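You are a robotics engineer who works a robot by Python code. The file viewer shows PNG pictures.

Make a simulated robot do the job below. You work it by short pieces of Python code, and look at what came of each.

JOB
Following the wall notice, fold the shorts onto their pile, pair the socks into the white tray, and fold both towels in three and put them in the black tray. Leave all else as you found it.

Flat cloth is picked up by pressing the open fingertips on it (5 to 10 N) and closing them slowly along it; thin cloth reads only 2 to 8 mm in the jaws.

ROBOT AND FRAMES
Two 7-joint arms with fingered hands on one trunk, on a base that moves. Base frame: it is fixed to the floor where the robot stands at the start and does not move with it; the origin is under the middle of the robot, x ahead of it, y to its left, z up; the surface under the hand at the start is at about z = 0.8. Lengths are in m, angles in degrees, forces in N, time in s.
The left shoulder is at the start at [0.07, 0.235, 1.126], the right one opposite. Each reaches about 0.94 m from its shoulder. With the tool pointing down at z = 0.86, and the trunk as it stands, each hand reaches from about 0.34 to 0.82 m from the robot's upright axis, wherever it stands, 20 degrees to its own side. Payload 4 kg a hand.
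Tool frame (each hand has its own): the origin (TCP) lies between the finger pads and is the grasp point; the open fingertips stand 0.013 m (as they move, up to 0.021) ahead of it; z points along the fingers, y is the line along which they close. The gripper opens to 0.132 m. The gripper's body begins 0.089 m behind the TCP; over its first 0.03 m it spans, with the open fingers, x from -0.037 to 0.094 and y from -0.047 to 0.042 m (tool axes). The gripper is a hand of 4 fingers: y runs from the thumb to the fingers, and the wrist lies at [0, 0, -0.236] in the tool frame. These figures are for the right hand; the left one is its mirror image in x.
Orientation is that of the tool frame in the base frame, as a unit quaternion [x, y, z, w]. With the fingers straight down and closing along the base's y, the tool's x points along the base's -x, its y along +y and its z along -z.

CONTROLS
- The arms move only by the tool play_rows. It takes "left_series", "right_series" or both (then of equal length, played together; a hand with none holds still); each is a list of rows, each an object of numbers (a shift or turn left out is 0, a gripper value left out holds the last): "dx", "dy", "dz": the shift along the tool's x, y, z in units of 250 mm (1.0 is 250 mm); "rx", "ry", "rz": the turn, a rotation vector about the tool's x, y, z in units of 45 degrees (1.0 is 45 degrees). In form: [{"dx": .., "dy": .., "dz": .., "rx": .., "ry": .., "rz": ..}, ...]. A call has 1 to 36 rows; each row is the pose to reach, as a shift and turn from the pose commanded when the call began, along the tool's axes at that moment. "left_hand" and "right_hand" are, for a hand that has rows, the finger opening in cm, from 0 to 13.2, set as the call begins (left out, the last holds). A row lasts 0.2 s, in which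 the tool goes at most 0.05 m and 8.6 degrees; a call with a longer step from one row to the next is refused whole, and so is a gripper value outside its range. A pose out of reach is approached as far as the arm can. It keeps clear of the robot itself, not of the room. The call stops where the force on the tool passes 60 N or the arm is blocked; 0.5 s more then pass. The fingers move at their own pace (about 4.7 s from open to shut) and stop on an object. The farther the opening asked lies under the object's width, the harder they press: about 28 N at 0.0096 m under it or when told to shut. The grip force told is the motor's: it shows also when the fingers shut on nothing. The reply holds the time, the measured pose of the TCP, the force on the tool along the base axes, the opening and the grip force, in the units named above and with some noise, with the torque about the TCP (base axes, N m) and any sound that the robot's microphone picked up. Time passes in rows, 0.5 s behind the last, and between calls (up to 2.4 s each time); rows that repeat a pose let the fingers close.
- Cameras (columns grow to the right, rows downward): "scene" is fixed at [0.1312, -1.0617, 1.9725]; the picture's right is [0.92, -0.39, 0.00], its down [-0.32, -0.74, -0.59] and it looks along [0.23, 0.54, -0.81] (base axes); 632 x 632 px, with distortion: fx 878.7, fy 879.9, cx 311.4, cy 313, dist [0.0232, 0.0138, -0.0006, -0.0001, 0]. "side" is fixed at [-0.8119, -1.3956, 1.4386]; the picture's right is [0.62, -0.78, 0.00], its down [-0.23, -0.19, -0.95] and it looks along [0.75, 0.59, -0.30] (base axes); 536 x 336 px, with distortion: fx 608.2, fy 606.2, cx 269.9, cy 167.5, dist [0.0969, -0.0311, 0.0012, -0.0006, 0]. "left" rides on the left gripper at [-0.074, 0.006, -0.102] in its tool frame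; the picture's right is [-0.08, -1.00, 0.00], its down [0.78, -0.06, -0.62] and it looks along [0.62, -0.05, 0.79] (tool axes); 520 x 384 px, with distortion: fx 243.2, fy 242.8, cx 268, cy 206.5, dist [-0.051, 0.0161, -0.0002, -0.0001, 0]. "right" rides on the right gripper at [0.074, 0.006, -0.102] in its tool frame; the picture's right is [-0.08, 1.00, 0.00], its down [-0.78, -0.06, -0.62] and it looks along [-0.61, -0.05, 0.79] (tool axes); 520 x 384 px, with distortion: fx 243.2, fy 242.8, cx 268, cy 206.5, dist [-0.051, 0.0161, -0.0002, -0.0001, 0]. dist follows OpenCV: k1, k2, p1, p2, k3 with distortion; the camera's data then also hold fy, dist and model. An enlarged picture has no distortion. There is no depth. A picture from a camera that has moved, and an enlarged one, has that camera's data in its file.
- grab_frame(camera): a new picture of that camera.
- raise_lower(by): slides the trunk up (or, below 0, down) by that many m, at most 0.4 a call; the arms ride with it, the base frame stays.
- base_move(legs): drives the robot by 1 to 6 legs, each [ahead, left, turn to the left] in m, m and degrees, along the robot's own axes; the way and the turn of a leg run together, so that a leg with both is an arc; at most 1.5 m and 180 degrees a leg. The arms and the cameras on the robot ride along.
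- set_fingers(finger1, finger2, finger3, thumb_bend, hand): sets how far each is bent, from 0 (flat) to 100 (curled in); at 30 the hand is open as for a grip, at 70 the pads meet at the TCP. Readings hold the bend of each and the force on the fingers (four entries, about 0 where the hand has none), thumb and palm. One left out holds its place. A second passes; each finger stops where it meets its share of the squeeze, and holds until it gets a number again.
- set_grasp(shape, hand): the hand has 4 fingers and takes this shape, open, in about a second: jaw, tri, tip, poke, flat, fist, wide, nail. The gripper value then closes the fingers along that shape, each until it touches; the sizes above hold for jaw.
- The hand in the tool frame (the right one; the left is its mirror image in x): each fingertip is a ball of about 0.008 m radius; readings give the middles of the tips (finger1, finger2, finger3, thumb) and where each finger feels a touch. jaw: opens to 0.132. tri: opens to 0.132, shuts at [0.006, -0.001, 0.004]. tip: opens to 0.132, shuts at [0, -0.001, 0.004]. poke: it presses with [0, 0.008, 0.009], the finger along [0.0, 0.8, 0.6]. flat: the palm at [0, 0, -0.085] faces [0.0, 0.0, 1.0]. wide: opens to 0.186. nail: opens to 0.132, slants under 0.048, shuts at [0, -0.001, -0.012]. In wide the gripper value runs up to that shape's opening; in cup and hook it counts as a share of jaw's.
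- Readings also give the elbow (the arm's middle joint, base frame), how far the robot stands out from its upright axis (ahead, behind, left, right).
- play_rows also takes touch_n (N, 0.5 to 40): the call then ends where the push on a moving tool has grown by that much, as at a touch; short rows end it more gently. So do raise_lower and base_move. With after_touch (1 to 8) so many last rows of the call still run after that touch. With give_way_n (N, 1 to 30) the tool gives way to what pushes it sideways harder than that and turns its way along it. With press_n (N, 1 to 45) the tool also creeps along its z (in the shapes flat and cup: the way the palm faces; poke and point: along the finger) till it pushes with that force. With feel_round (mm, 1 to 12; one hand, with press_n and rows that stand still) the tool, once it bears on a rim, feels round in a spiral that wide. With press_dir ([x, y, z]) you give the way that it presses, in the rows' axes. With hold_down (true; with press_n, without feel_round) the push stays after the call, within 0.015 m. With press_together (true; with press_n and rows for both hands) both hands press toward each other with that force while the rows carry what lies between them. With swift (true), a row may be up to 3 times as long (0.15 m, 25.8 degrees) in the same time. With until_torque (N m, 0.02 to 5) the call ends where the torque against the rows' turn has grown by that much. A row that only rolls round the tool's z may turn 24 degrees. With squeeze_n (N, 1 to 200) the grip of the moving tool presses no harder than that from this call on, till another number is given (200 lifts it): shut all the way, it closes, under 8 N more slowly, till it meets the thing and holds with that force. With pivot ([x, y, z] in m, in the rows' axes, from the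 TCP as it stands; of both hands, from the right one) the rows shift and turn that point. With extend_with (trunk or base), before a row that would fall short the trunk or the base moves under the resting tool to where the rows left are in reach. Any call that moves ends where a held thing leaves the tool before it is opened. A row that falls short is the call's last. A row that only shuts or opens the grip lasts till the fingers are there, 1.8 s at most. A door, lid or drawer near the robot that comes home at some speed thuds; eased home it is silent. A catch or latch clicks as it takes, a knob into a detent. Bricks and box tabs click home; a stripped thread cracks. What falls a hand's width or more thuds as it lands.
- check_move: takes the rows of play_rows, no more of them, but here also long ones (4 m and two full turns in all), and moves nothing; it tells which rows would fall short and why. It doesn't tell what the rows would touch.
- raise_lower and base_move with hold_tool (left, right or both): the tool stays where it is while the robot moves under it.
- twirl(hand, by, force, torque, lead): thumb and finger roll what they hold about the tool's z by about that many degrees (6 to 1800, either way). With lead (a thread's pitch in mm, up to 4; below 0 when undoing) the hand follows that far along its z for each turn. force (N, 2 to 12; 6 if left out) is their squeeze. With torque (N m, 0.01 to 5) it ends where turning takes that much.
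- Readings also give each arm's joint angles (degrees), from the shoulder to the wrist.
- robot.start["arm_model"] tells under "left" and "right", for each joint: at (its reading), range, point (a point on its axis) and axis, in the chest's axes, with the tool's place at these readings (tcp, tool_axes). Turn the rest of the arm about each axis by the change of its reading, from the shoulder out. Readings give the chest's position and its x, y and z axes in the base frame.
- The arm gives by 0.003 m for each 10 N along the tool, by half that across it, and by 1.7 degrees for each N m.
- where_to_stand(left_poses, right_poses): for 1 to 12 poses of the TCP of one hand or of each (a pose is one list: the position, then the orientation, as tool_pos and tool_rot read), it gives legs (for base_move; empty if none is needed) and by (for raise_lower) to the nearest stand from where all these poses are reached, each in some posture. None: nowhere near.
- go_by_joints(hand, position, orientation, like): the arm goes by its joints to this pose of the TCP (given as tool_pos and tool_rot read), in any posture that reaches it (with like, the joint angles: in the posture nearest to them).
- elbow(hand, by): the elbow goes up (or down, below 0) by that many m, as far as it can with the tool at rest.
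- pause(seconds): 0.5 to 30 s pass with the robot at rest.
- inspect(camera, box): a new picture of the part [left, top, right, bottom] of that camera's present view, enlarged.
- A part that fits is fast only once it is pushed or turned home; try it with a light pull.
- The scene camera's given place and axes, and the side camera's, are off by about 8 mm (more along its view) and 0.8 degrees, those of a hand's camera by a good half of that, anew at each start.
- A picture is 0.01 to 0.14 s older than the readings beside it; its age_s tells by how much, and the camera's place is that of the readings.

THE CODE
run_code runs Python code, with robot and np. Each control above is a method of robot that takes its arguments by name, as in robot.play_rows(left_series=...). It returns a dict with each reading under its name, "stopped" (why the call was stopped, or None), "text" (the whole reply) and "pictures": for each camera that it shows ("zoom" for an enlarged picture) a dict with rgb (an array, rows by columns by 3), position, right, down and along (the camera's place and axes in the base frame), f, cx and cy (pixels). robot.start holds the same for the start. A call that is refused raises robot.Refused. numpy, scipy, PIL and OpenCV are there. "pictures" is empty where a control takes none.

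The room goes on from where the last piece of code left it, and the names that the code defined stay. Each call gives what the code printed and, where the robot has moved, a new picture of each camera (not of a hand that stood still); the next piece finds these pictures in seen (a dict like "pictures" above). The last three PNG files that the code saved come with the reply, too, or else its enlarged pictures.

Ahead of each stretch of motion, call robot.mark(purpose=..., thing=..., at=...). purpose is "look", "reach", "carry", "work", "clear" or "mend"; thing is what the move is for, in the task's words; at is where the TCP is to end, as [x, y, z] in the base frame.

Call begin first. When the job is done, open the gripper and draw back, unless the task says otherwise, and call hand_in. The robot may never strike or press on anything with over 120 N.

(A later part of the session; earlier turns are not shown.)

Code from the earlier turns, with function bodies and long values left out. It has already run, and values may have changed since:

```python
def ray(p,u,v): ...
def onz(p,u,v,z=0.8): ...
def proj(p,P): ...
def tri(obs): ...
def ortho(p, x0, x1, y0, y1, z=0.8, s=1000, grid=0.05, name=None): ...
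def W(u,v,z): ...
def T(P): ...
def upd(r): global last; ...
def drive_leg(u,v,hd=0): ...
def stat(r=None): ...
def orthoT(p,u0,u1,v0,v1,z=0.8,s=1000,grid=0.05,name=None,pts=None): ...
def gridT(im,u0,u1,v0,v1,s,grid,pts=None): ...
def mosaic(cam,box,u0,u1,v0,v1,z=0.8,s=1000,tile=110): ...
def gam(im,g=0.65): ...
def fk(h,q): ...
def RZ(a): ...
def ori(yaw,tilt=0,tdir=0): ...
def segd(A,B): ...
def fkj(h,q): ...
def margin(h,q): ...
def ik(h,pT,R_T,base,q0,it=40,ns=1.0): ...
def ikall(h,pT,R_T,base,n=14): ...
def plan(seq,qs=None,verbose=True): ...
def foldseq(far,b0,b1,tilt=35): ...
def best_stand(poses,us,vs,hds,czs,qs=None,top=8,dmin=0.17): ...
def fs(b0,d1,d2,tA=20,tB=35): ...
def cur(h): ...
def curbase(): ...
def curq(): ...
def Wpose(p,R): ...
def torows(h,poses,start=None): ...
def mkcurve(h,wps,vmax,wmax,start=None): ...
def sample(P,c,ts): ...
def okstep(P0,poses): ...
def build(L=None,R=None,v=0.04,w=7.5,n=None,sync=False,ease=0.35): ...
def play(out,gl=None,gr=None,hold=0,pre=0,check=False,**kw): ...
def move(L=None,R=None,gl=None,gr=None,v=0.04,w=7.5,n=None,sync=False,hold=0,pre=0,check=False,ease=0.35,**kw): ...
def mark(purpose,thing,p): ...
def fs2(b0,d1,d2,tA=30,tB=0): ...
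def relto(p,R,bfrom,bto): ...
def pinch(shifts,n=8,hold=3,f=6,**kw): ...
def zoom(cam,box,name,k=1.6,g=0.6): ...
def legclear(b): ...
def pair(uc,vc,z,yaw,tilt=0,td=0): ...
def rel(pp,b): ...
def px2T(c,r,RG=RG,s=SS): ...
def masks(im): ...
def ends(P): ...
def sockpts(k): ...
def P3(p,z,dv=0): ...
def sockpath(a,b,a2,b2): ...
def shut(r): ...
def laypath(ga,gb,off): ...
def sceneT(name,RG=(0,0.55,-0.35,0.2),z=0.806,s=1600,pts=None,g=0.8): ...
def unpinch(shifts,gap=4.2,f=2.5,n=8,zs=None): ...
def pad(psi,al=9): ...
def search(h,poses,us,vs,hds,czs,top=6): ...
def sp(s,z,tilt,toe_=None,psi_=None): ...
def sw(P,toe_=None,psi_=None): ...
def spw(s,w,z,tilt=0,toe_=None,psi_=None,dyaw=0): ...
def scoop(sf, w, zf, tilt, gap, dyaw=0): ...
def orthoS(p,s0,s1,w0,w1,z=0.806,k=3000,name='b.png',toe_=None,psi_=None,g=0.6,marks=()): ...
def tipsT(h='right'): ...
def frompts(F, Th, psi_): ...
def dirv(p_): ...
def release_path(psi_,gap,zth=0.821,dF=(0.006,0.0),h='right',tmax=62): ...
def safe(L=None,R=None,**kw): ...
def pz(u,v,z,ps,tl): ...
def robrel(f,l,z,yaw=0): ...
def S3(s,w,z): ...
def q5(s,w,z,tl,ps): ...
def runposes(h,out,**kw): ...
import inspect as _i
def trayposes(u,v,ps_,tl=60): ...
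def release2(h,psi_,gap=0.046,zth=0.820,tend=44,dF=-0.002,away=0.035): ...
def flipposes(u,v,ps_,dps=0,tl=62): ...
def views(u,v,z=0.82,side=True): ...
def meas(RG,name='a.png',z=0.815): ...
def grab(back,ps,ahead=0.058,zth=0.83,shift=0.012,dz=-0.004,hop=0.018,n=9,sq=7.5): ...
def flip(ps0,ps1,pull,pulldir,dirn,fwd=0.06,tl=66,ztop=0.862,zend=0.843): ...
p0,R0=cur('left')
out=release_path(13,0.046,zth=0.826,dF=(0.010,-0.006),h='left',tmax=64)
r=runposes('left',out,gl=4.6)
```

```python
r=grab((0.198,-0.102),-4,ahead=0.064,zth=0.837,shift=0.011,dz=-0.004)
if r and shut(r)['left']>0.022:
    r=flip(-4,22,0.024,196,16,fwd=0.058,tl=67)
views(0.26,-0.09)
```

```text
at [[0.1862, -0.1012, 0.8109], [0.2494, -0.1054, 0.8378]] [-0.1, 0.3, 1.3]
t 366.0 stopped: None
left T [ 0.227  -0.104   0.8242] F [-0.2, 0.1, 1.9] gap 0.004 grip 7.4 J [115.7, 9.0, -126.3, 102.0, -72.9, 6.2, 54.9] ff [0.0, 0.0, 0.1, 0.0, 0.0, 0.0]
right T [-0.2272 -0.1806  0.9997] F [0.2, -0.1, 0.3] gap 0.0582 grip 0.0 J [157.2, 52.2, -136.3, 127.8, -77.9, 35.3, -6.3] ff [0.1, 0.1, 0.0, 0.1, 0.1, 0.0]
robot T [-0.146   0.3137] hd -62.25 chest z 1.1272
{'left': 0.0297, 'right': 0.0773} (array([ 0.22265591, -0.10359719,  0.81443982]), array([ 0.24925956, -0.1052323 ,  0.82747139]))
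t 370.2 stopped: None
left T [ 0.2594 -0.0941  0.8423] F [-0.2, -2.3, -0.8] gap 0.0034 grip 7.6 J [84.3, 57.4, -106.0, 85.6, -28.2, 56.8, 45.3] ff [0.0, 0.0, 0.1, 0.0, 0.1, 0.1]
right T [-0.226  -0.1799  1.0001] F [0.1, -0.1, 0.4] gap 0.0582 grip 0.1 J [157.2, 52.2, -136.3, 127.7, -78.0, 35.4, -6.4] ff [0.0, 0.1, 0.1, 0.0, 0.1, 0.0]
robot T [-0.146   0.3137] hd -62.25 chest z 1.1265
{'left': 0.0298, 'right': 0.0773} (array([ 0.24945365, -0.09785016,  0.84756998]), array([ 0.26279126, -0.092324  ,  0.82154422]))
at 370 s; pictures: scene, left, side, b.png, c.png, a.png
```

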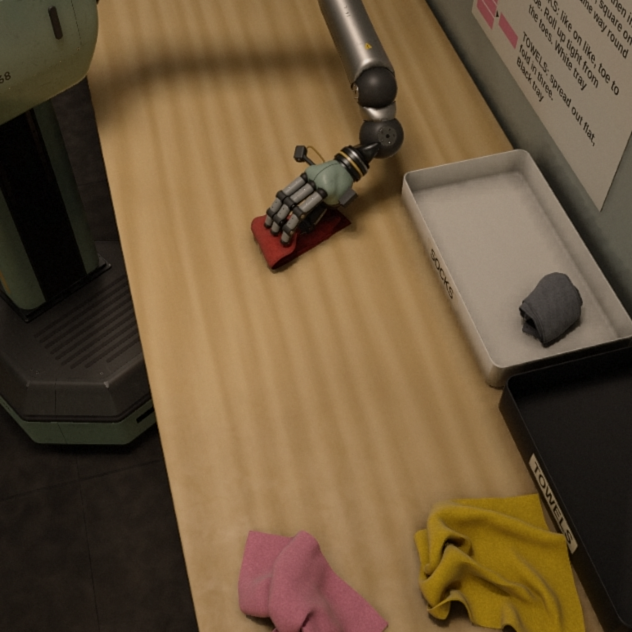

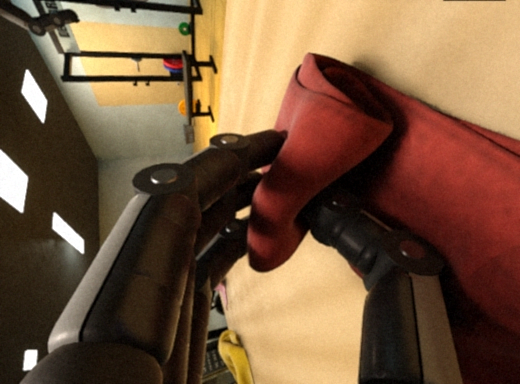

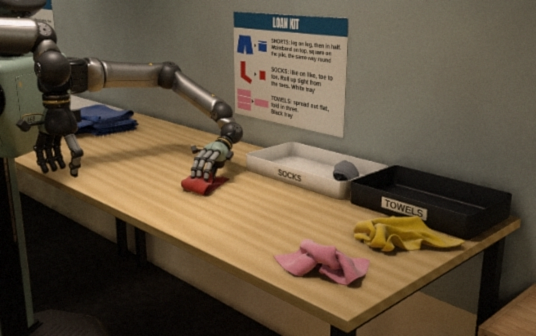

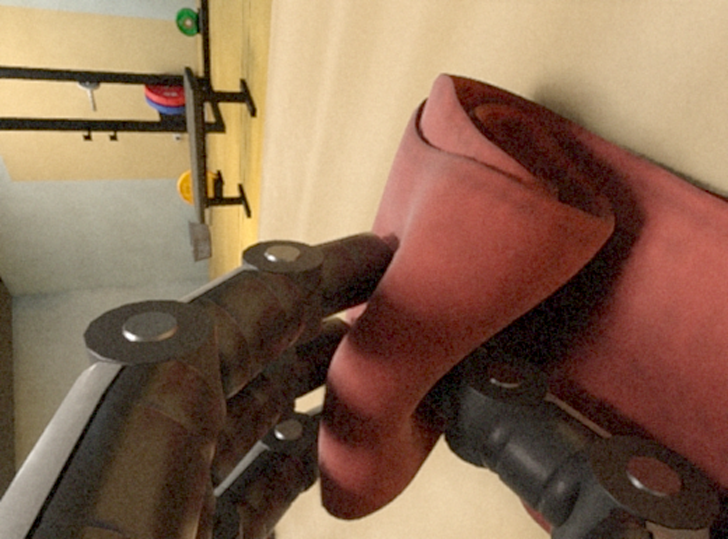

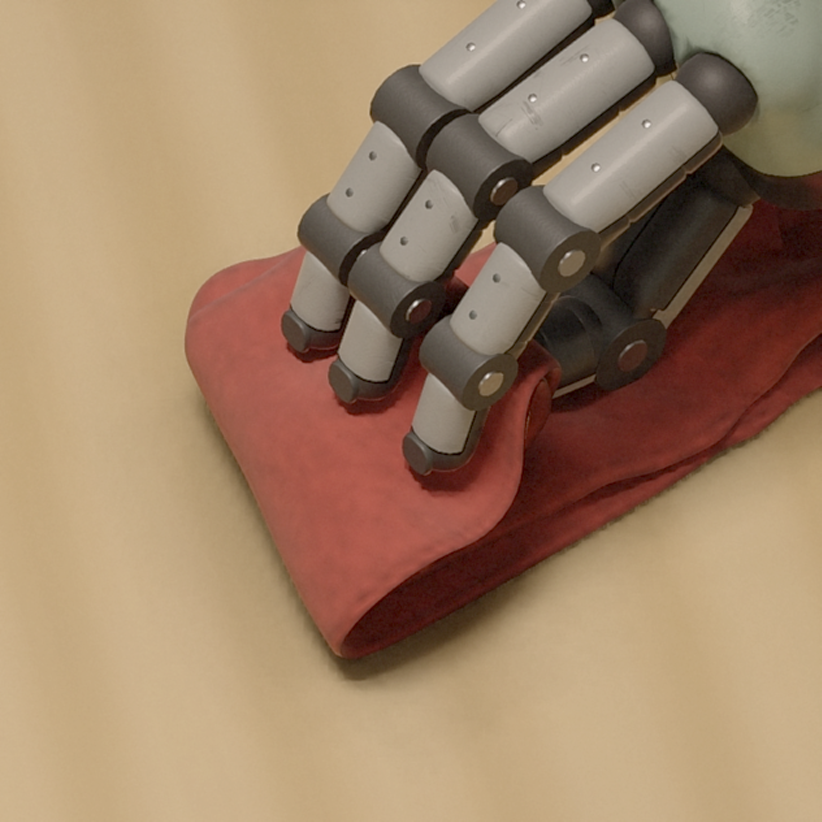

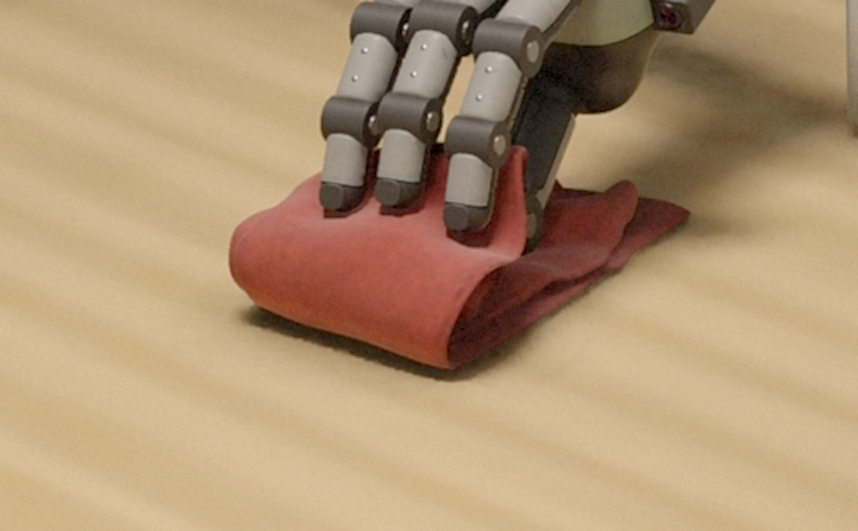

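```python
out=release_path(22,0.048,zth=0.826,dF=(0.014,-0.006),h='left',tmax=65)
mark('work','red socks',out[-1][0])
r=runposes('left',out,gl=4.8)
stat(r); print(shut(r),tipsT('left'))
views(0.27,-0.09,side=False)
meas((0.14,0.44,-0.2,0.02))
```

```text
t 372.8 stopped: None
left T [ 0.2923 -0.0803  0.8389] F [-0.3, -0.7, -0.1] gap 0.0492 grip 0.0 J [111.2, 42.6, -118.7, 97.6, -62.9, 22.4, 51.1] ff [0.0, 0.1, 0.0, 0.1, 0.0, 0.1]
right T [-0.2267 -0.1803  0.9997] F [0.3, 0.0, 0.5] gap 0.0582 grip 0.2 J [157.2, 52.2, -136.3, 127.7, -78.0, 35.3, -6.3] ff [0.0, 0.0, 0.0, 0.0, 0.1, 0.1]
robot T [-0.146   0.3137] hd -62.25 chest z 1.1268
{'left': 0.0666, 'right': 0.0773} (array([ 0.2617924 , -0.09178843,  0.84214706]), array([ 0.32239302, -0.06844483,  0.82726082]))
at 373 s; pictures: scene, left, side, c.png, t.png, a.png
```

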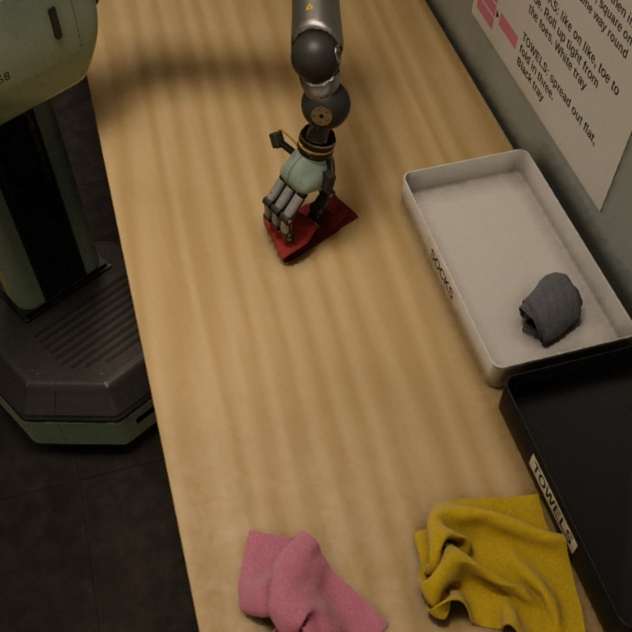

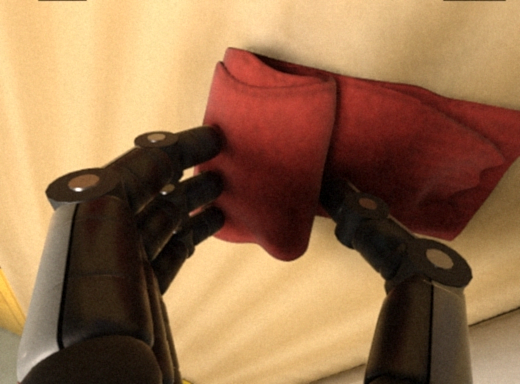

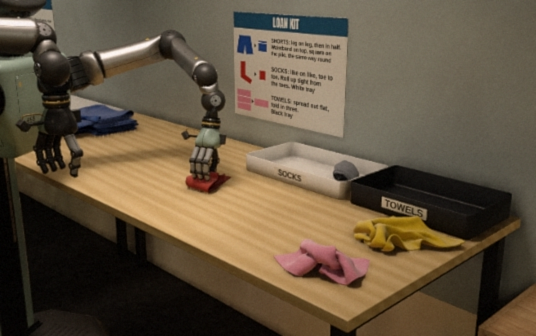

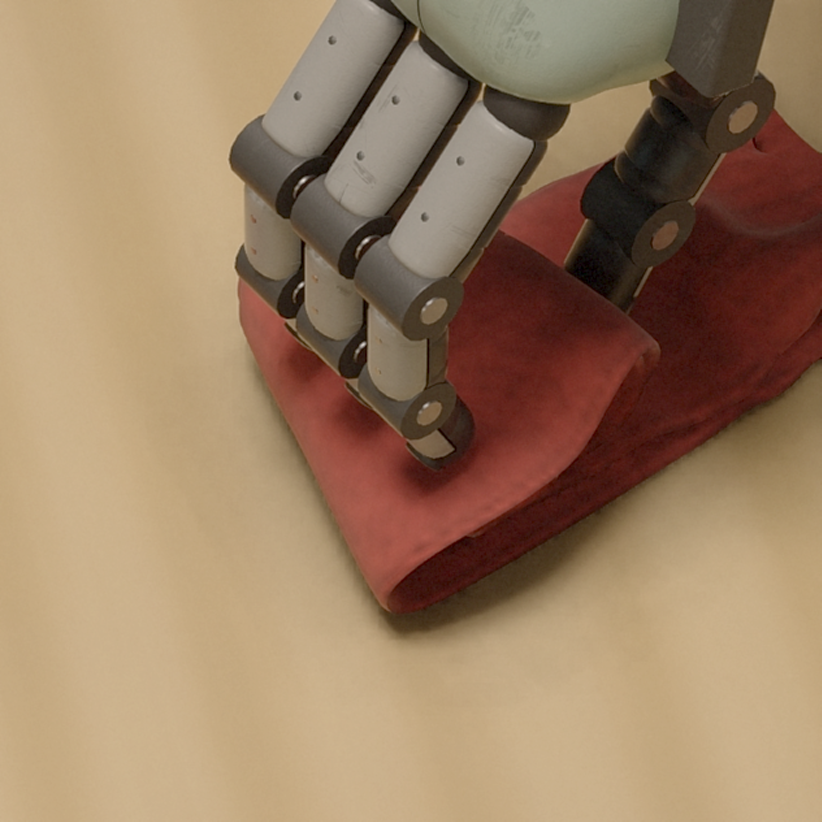

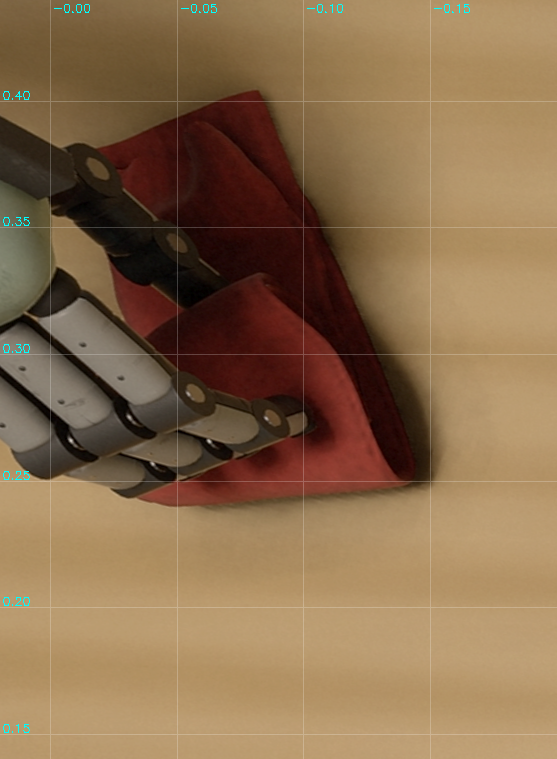

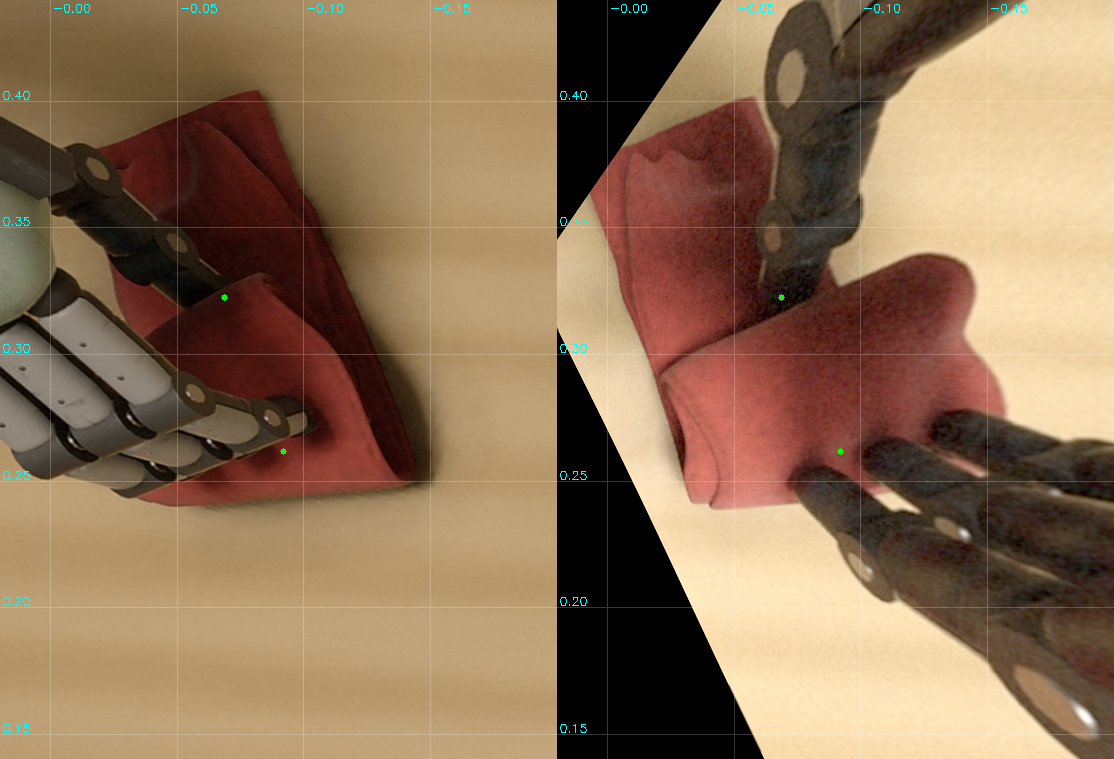

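```python
src=_i.getsource(grab).replace("wp=[(p0+[0,0,hop],Rm.as_matrix()),","wp=[(p0+0.008*d+[0,0,0.008],R0),(p0+0.008*d+[0,0,hop+0.008],Rm.as_matrix()),")
exec(src)
r=grab((0.243,-0.095),13,ahead=0.064,zth=0.838,shift=0.011,dz=-0.005,hop=0.02)
views(0.28,-0.08)
```

```text
at [[0.2312, -0.098, 0.812], [0.293, -0.0837, 0.8398]] [-0.1, 0.3, 1.2]
t 378.7 stopped: None
left T [ 0.2711 -0.0886  0.8256] F [-0.4, 0.2, 4.3] gap 0.0066 grip 7.4 J [117.0, 10.4, -131.5, 97.8, -72.5, 12.7, 64.2] ff [0.0, 0.0, 0.0, 0.0, 0.1, 0.0]
right T [-0.2271 -0.1804  0.9997] F [0.3, 0.0, 0.3] gap 0.0582 grip 0.0 J [157.2, 52.2, -136.3, 127.7, -77.9, 35.3, -6.3] ff [0.0, 0.1, 0.0, 0.1, 0.0, 0.0]
robot T [-0.146   0.3137] hd -62.25 chest z 1.1271
{'left': 0.032, 'right': 0.0773} (array([ 0.26629268, -0.08882859,  0.81728666]), array([ 0.29502315, -0.08324259,  0.83030113]))
at 379 s; pictures: scene, left, side, b.png, c.png, a.png
```

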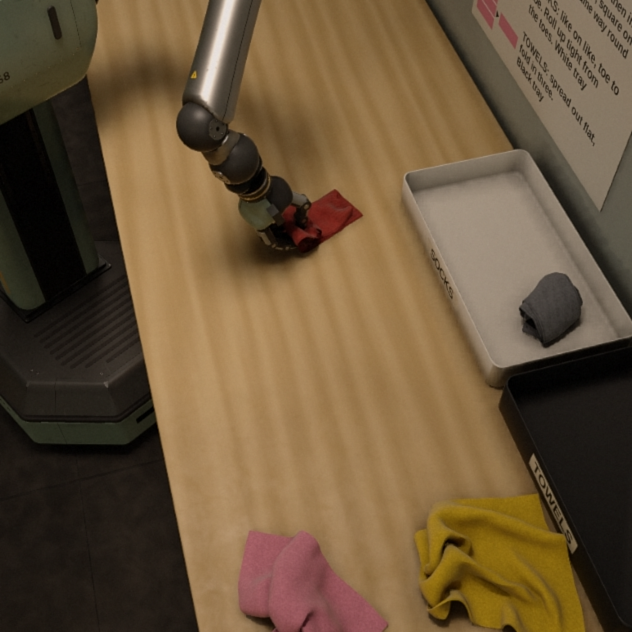

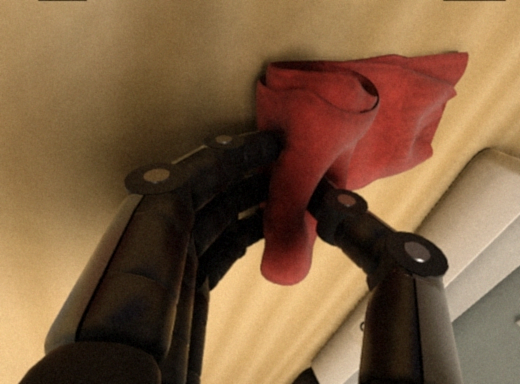

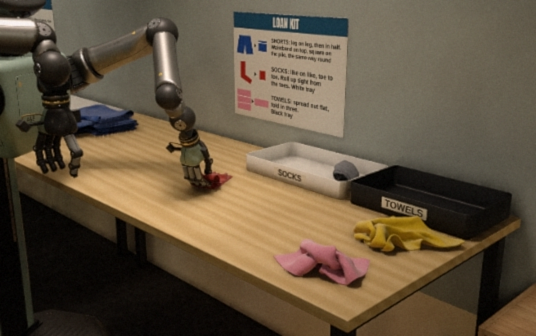

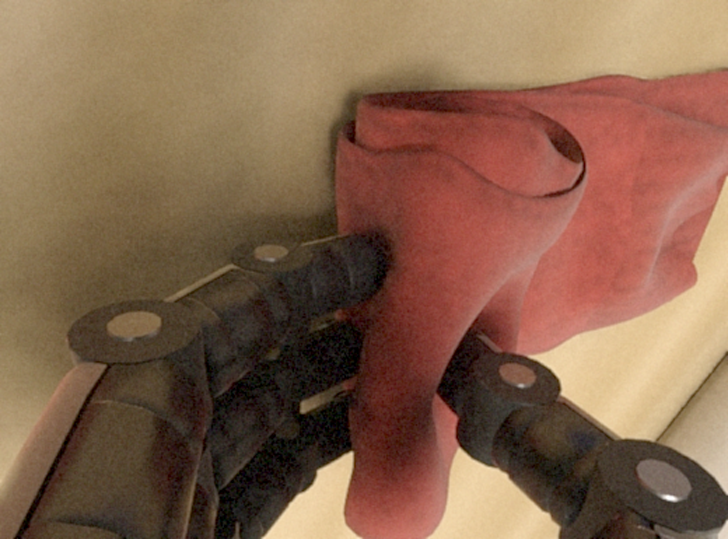

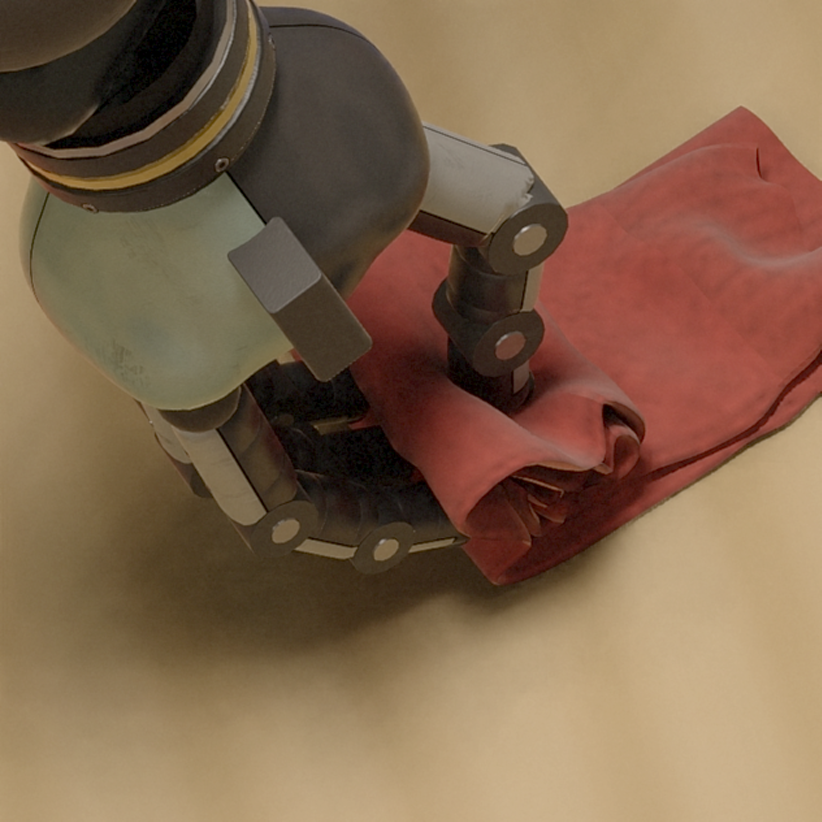

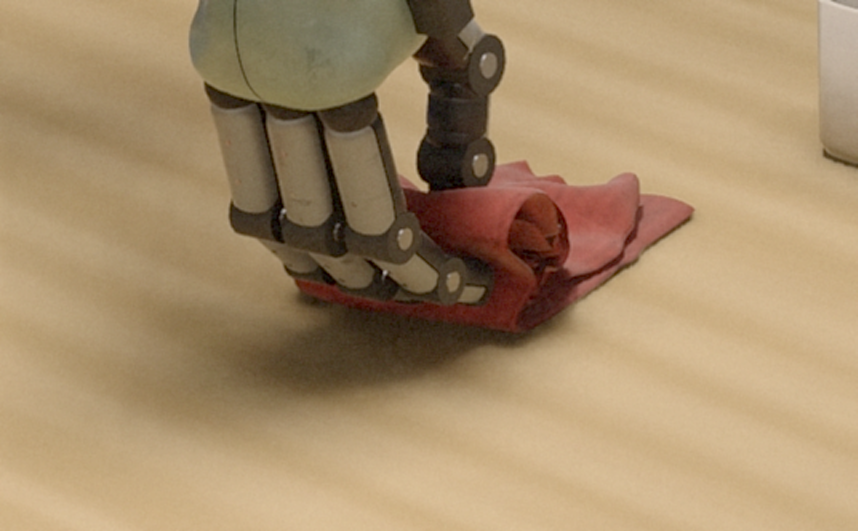

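```python
r=flip(13,22,0.034,200,22,fwd=0.052,tl=68,zend=0.844)
if r and shut(r)['left']>0.022:
    out=release_path(22,0.048,zth=0.826,dF=(0.014,-0.006),h='left',tmax=66)
    r=runposes('left',out,gl=4.8)
stat(r); print(shut(r),tipsT('left'))
views(0.29,-0.08,side=False)
meas((0.16,0.44,-0.19,0.03))
```

```text
t 383.0 stopped: None
left T [ 0.2866 -0.0808  0.8429] F [-0.2, -2.7, -0.3] gap 0.0066 grip 7.1 J [87.4, 58.1, -111.7, 82.6, -25.5, 62.0, 44.8] ff [0.0, 0.0, 0.1, 0.0, 0.1, 0.0]
right T [-0.226 -0.18   1.   ] F [0.3, 0.0, 0.3] gap 0.0582 grip 0.0 J [157.1, 52.2, -136.3, 127.8, -77.9, 35.2, -6.3] ff [0.0, 0.0, 0.0, 0.1, 0.0, 0.0]
robot T [-0.146   0.3137] hd -62.25 chest z 1.1277
{'left': 0.0298, 'right': 0.0773} (array([ 0.2770593 , -0.08464543,  0.84871828]), array([ 0.29032296, -0.07873545,  0.82268527]))
t 385.9 stopped: None
left T [ 0.3207 -0.0677  0.8396] F [-0.5, -0.8, 0.2] gap 0.0388 grip 0.9 J [114.3, 45.3, -124.1, 96.8, -59.9, 25.4, 47.1] ff [0.0, 0.1, 0.0, 0.0, 0.0, 0.0]
right T [-0.2264 -0.1799  1.    ] F [0.1, 0.1, 0.5] gap 0.0582 grip 0.1 J [157.2, 52.2, -136.3, 127.8, -77.9, 35.2, -6.3] ff [0.0, 0.1, 0.1, 0.0, 0.1, 0.1]
robot T [-0.146   0.3137] hd -62.25 chest z 1.1275
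{'left': 0.0553, 'right': 0.0773} (array([ 0.29587837, -0.07745338,  0.84225791]), array([ 0.34581589, -0.05772249,  0.8289509 ]))
at 386 s; pictures: scene, left, side, c.png, t.png, a.png
```

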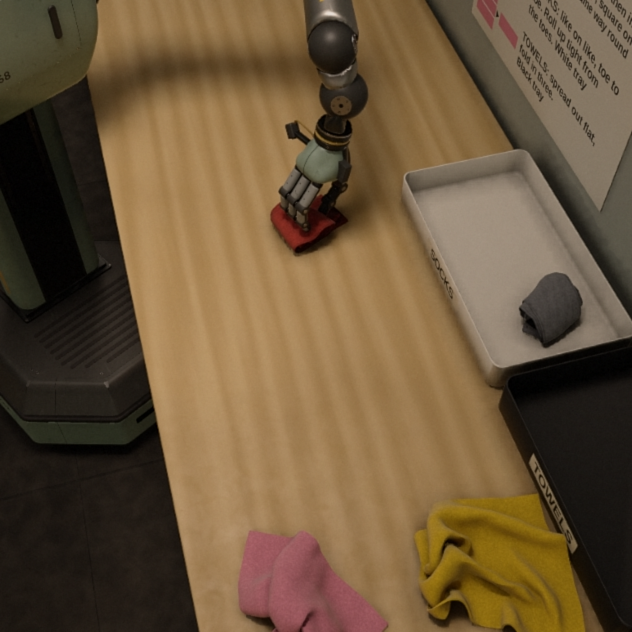

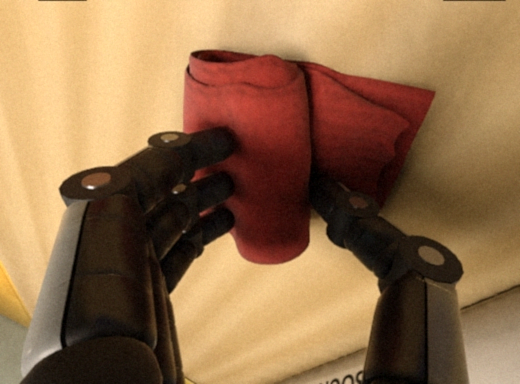

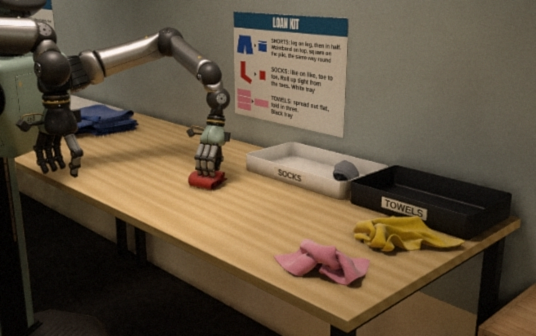

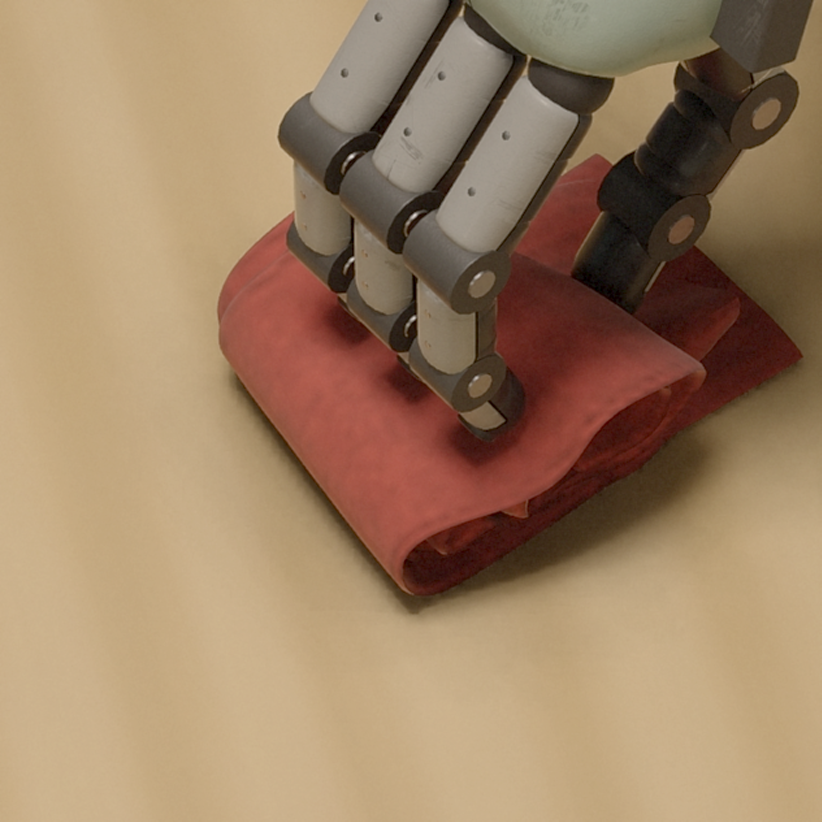

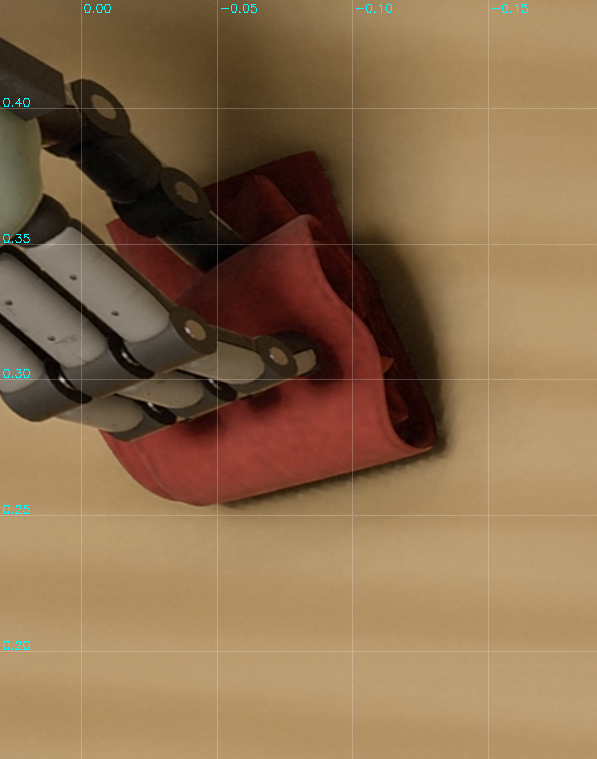

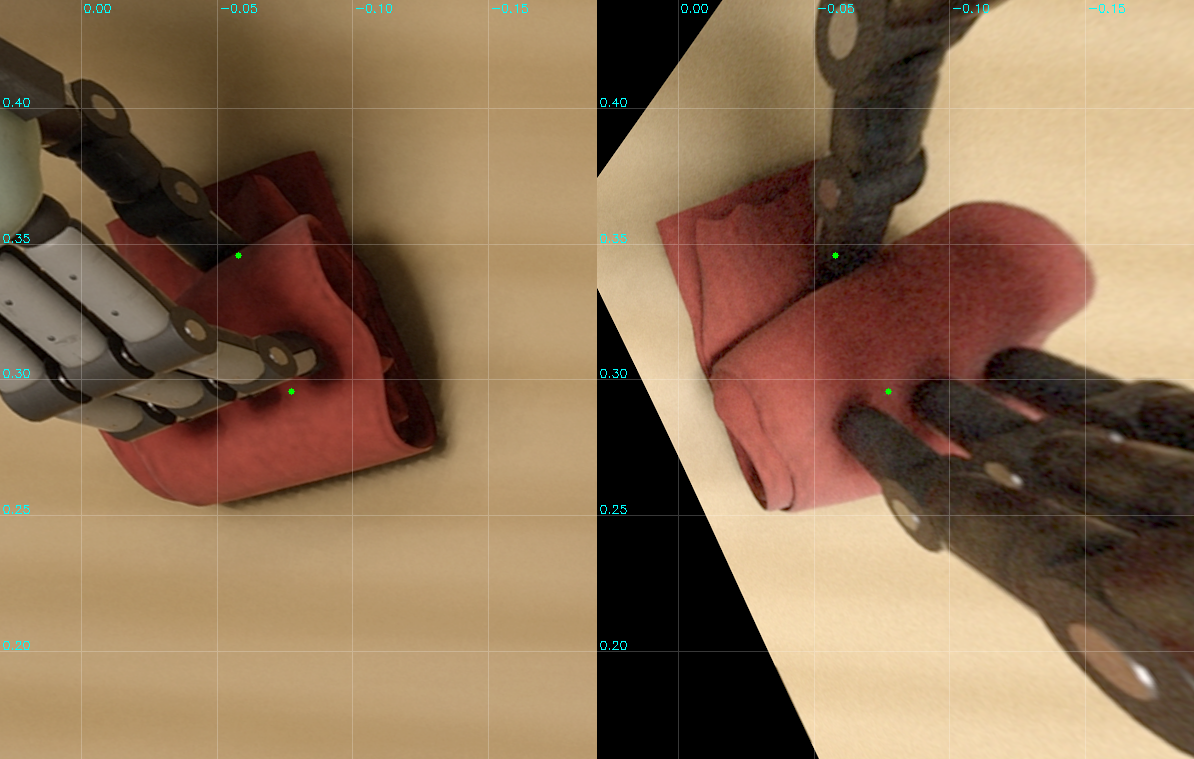

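```python
r=grab((0.261,-0.084),18,ahead=0.070,zth=0.834,shift=0.009,dz=-0.004,hop=0.022,sq=8)
views(0.29,-0.08)
```

```text
at [[0.2494, -0.0869, 0.8107], [0.315, -0.0663, 0.8362]] [-0.4, 0.4, 1.7]
t 392.0 stopped: None
left T [ 0.2887 -0.0747  0.8236] F [-0.6, 0.3, 3.2] gap 0.0096 grip 8.5 J [114.7, 18.2, -127.6, 98.0, -75.0, 11.7, 63.3] ff [0.0, 0.0, 0.0, 0.0, 0.0, 0.0]
right T [-0.2273 -0.1805  0.9998] F [0.3, 0.0, 0.3] gap 0.0582 grip 0.1 J [157.3, 52.2, -136.3, 127.7, -78.0, 35.4, -6.4] ff [0.0, 0.0, 0.0, 0.0, 0.0, 0.0]
robot T [-0.146   0.3137] hd -62.25 chest z 1.1266
{'left': 0.0332, 'right': 0.0773} (array([ 0.28544364, -0.07626255,  0.81539708]), array([ 0.31492285, -0.06617666,  0.82694831]))
at 392 s; pictures: scene, left, side, b.png, c.png, a.png
```

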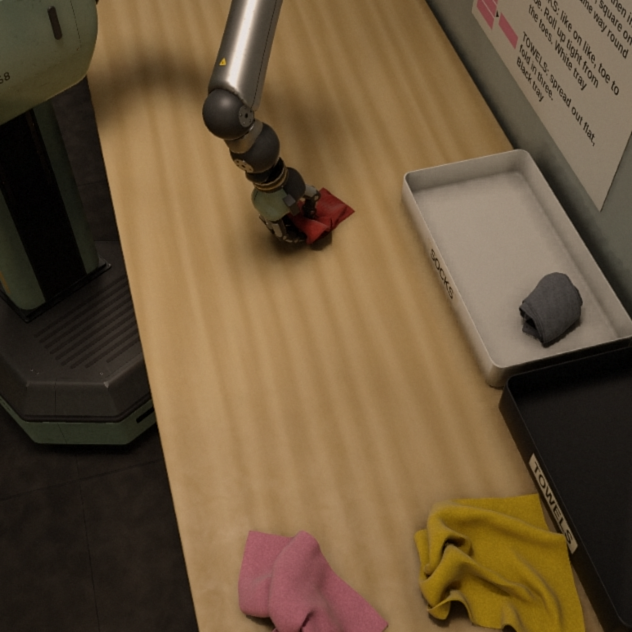

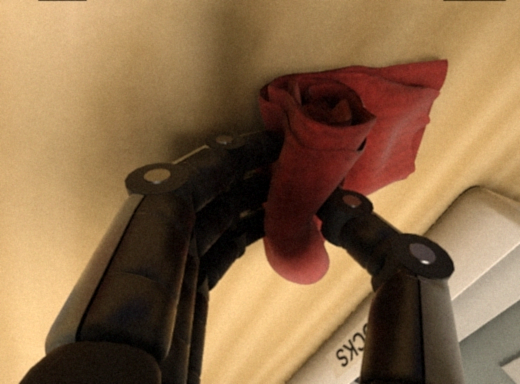

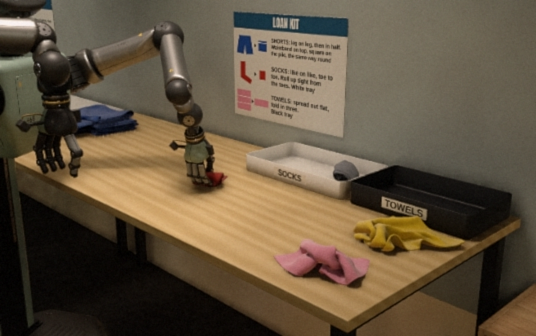

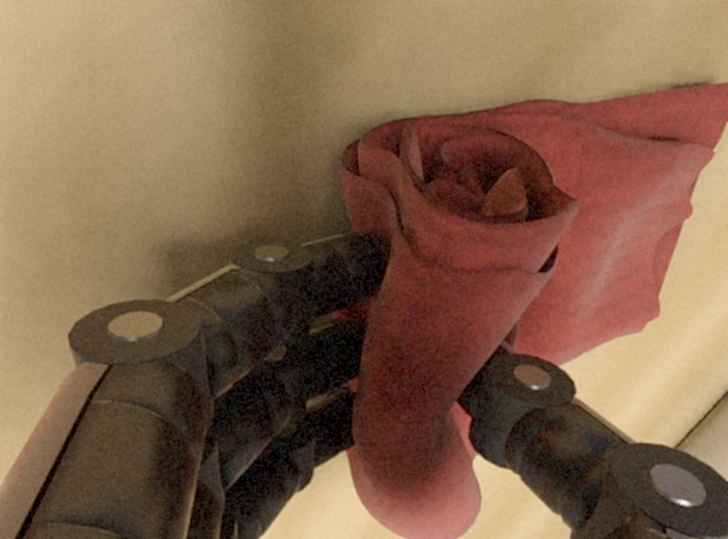

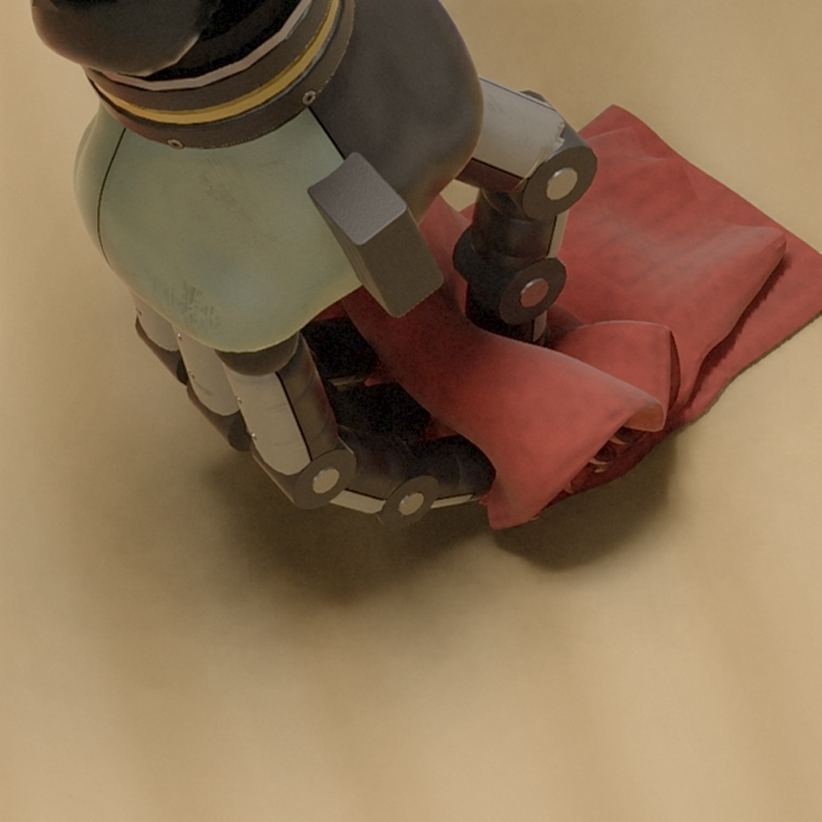

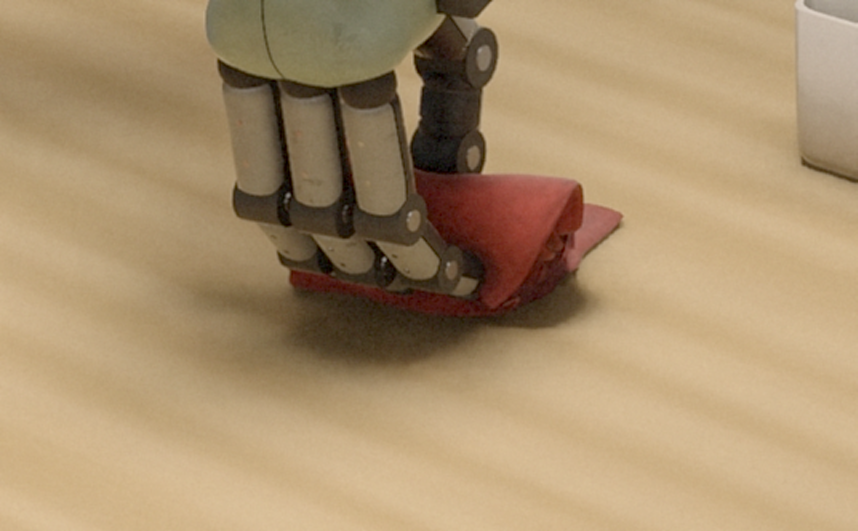

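```python
p0,R0=cur('left')
PS=112; a=np.array([0.613,-0.168])
wp=[pz(p0[0]+0.002,p0[1],0.868,22,-8),pz(0.36,-0.09,0.985,50,18),pz(0.52,-0.13,1.005,90,36),pz(*a,0.945,PS,42)]
mark('carry','red socks',np.array([0.632,-0.214,0.847]))
r=safe(L=wp,v=0.04,w=7.5)
stat(r); print(shut(r),tipsT('left'))
zoom('left',[100,20,440,280],'b.png',k=1.4)
c=proj(robot.grab_frame(camera='scene')['pictures']['scene'],[W(0.62,-0.2,0.88)])[0]; x,y=c
zoom('scene',[x-70,y-70,x+70,y+70],'c.png',k=1.3)
c=proj(robot.grab_frame(camera='side')['pictures']['side'],[W(0.6,-0.2,0.9)])[0]; x,y=c
zoom('side',[x-45,y-28,x+45,y+28],'a.png',k=1.6)
```

```text
t 397.3 stopped: None
left T [ 0.6133 -0.1683  0.9434] F [-0.8, -1.7, 0.8] gap 0.009 grip 8.3 J [109.5, 54.5, -114.2, 70.9, -44.3, 4.2, 105.4] ff [0.1, 0.1, 0.0, 0.0, 0.0, 0.0]
right T [-0.226  -0.18    1.0001] F [0.6, 0.0, 0.1] gap 0.0582 grip 0.1 J [157.2, 52.2, -136.3, 127.8, -77.9, 35.3, -6.3] ff [0.0, 0.1, 0.1, 0.0, 0.1, 0.0]
robot T [-0.146   0.3137] hd -62.25 chest z 1.1273
{'left': 0.0321, 'right': 0.0773} (array([ 0.61700378, -0.1763131 ,  0.94364054]), array([ 0.60677259, -0.15361954,  0.92329391]))
at 399 s; pictures: scene, left, side, b.png, c.png, a.png
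```

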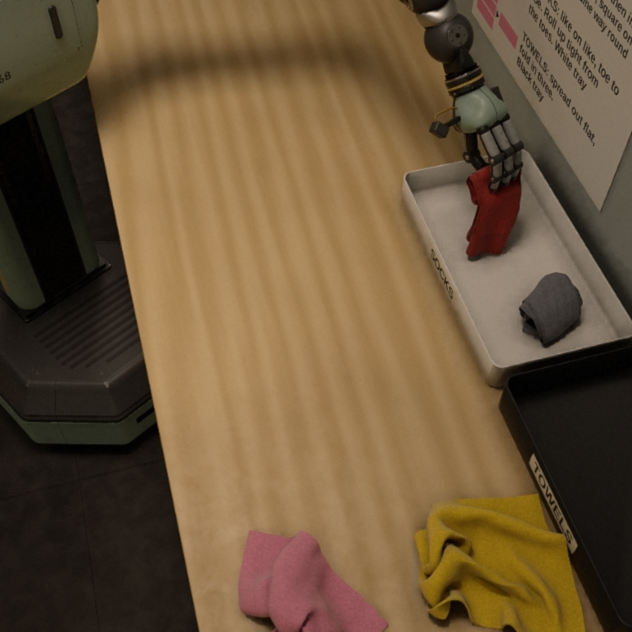

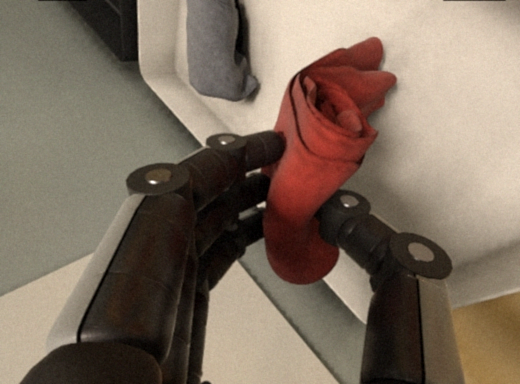

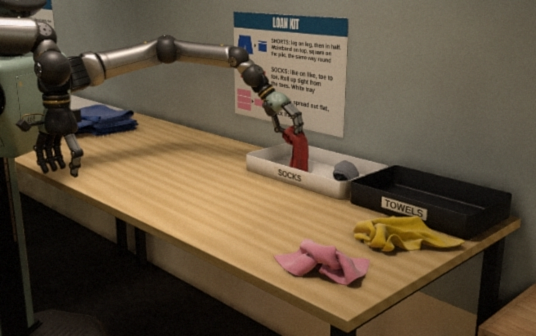

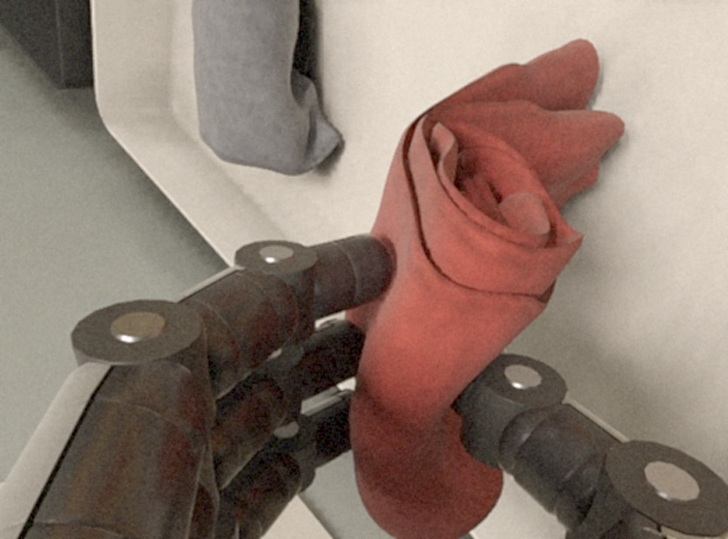

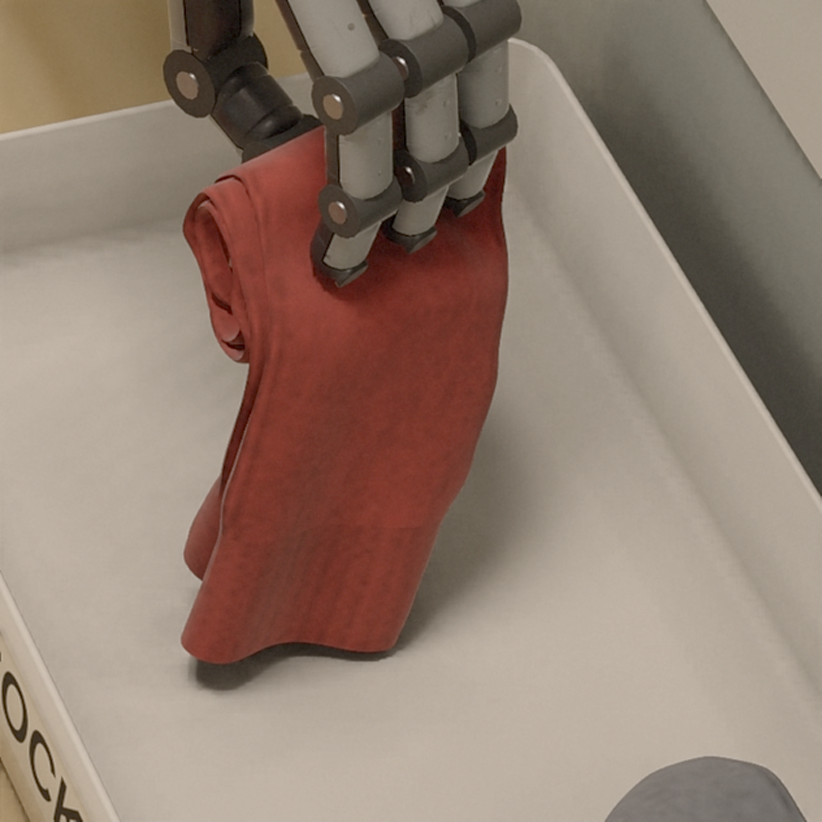

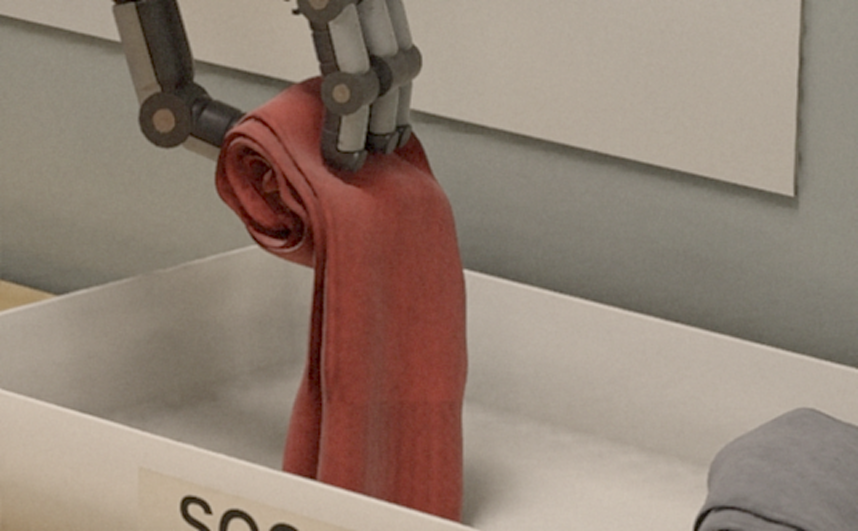

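```python
print(cur('left')[0])
p0,R0=cur('left'); a=p0[:2]; d=dirv(PS)[:2]
wp=[pz(*(a-0.032*d),0.915,PS,43),pz(*(a-0.068*d),0.870,PS,48),pz(*(a-0.068*d),0.854,PS,54),pz(*(a-0.057*d),0.847,PS,63)]
mark('carry','red socks',wp[-1][0])
r=safe(L=wp,v=0.018,w=6)
stat(r); print(shut(r),tipsT('left'))
zoom('left',[100,20,440,280],'b.png',k=1.4)
c=proj(robot.grab_frame(camera='scene')['pictures']['scene'],[W(0.63,-0.23,0.83)])[0]; x,y=c
zoom('scene',[x-60,y-60,x+60,y+60],'c.png',k=1.3)
c=proj(robot.grab_frame(camera='side')['pictures']['side'],[W(0.61,-0.21,0.85)])[0]; x,y=c
zoom('side',[x-45,y-28,x+45,y+28],'a.png',k=1.6)
```

```text
[ 0.61327125 -0.16833561  0.9434    ]
t 402.0 stopped: None
left T [ 0.6349 -0.2218  0.8477] F [-0.7, -2.3, 1.3] gap 0.0092 grip 7.8 J [86.3, 53.9, -111.6, 66.8, -4.2, -4.9, 100.8] ff [0.0, 0.0, 0.1, 0.0, 0.0, 0.0]
right T [-0.2259 -0.1799  1.0003] F [0.3, -0.1, 0.3] gap 0.0582 grip 0.0 J [157.3, 52.2, -136.3, 127.7, -78.0, 35.4, -6.3] ff [0.1, 0.1, 0.0, 0.0, 0.0, 0.0]
robot T [-0.146   0.3137] hd -62.25 chest z 1.1268
{'left': 0.0311, 'right': 0.0773} (array([ 0.63842871, -0.22913153,  0.85109365]), array([ 0.63182491, -0.21493254,  0.82426721]))
at 402 s; pictures: scene, left, side, b.png, c.png, a.png
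```

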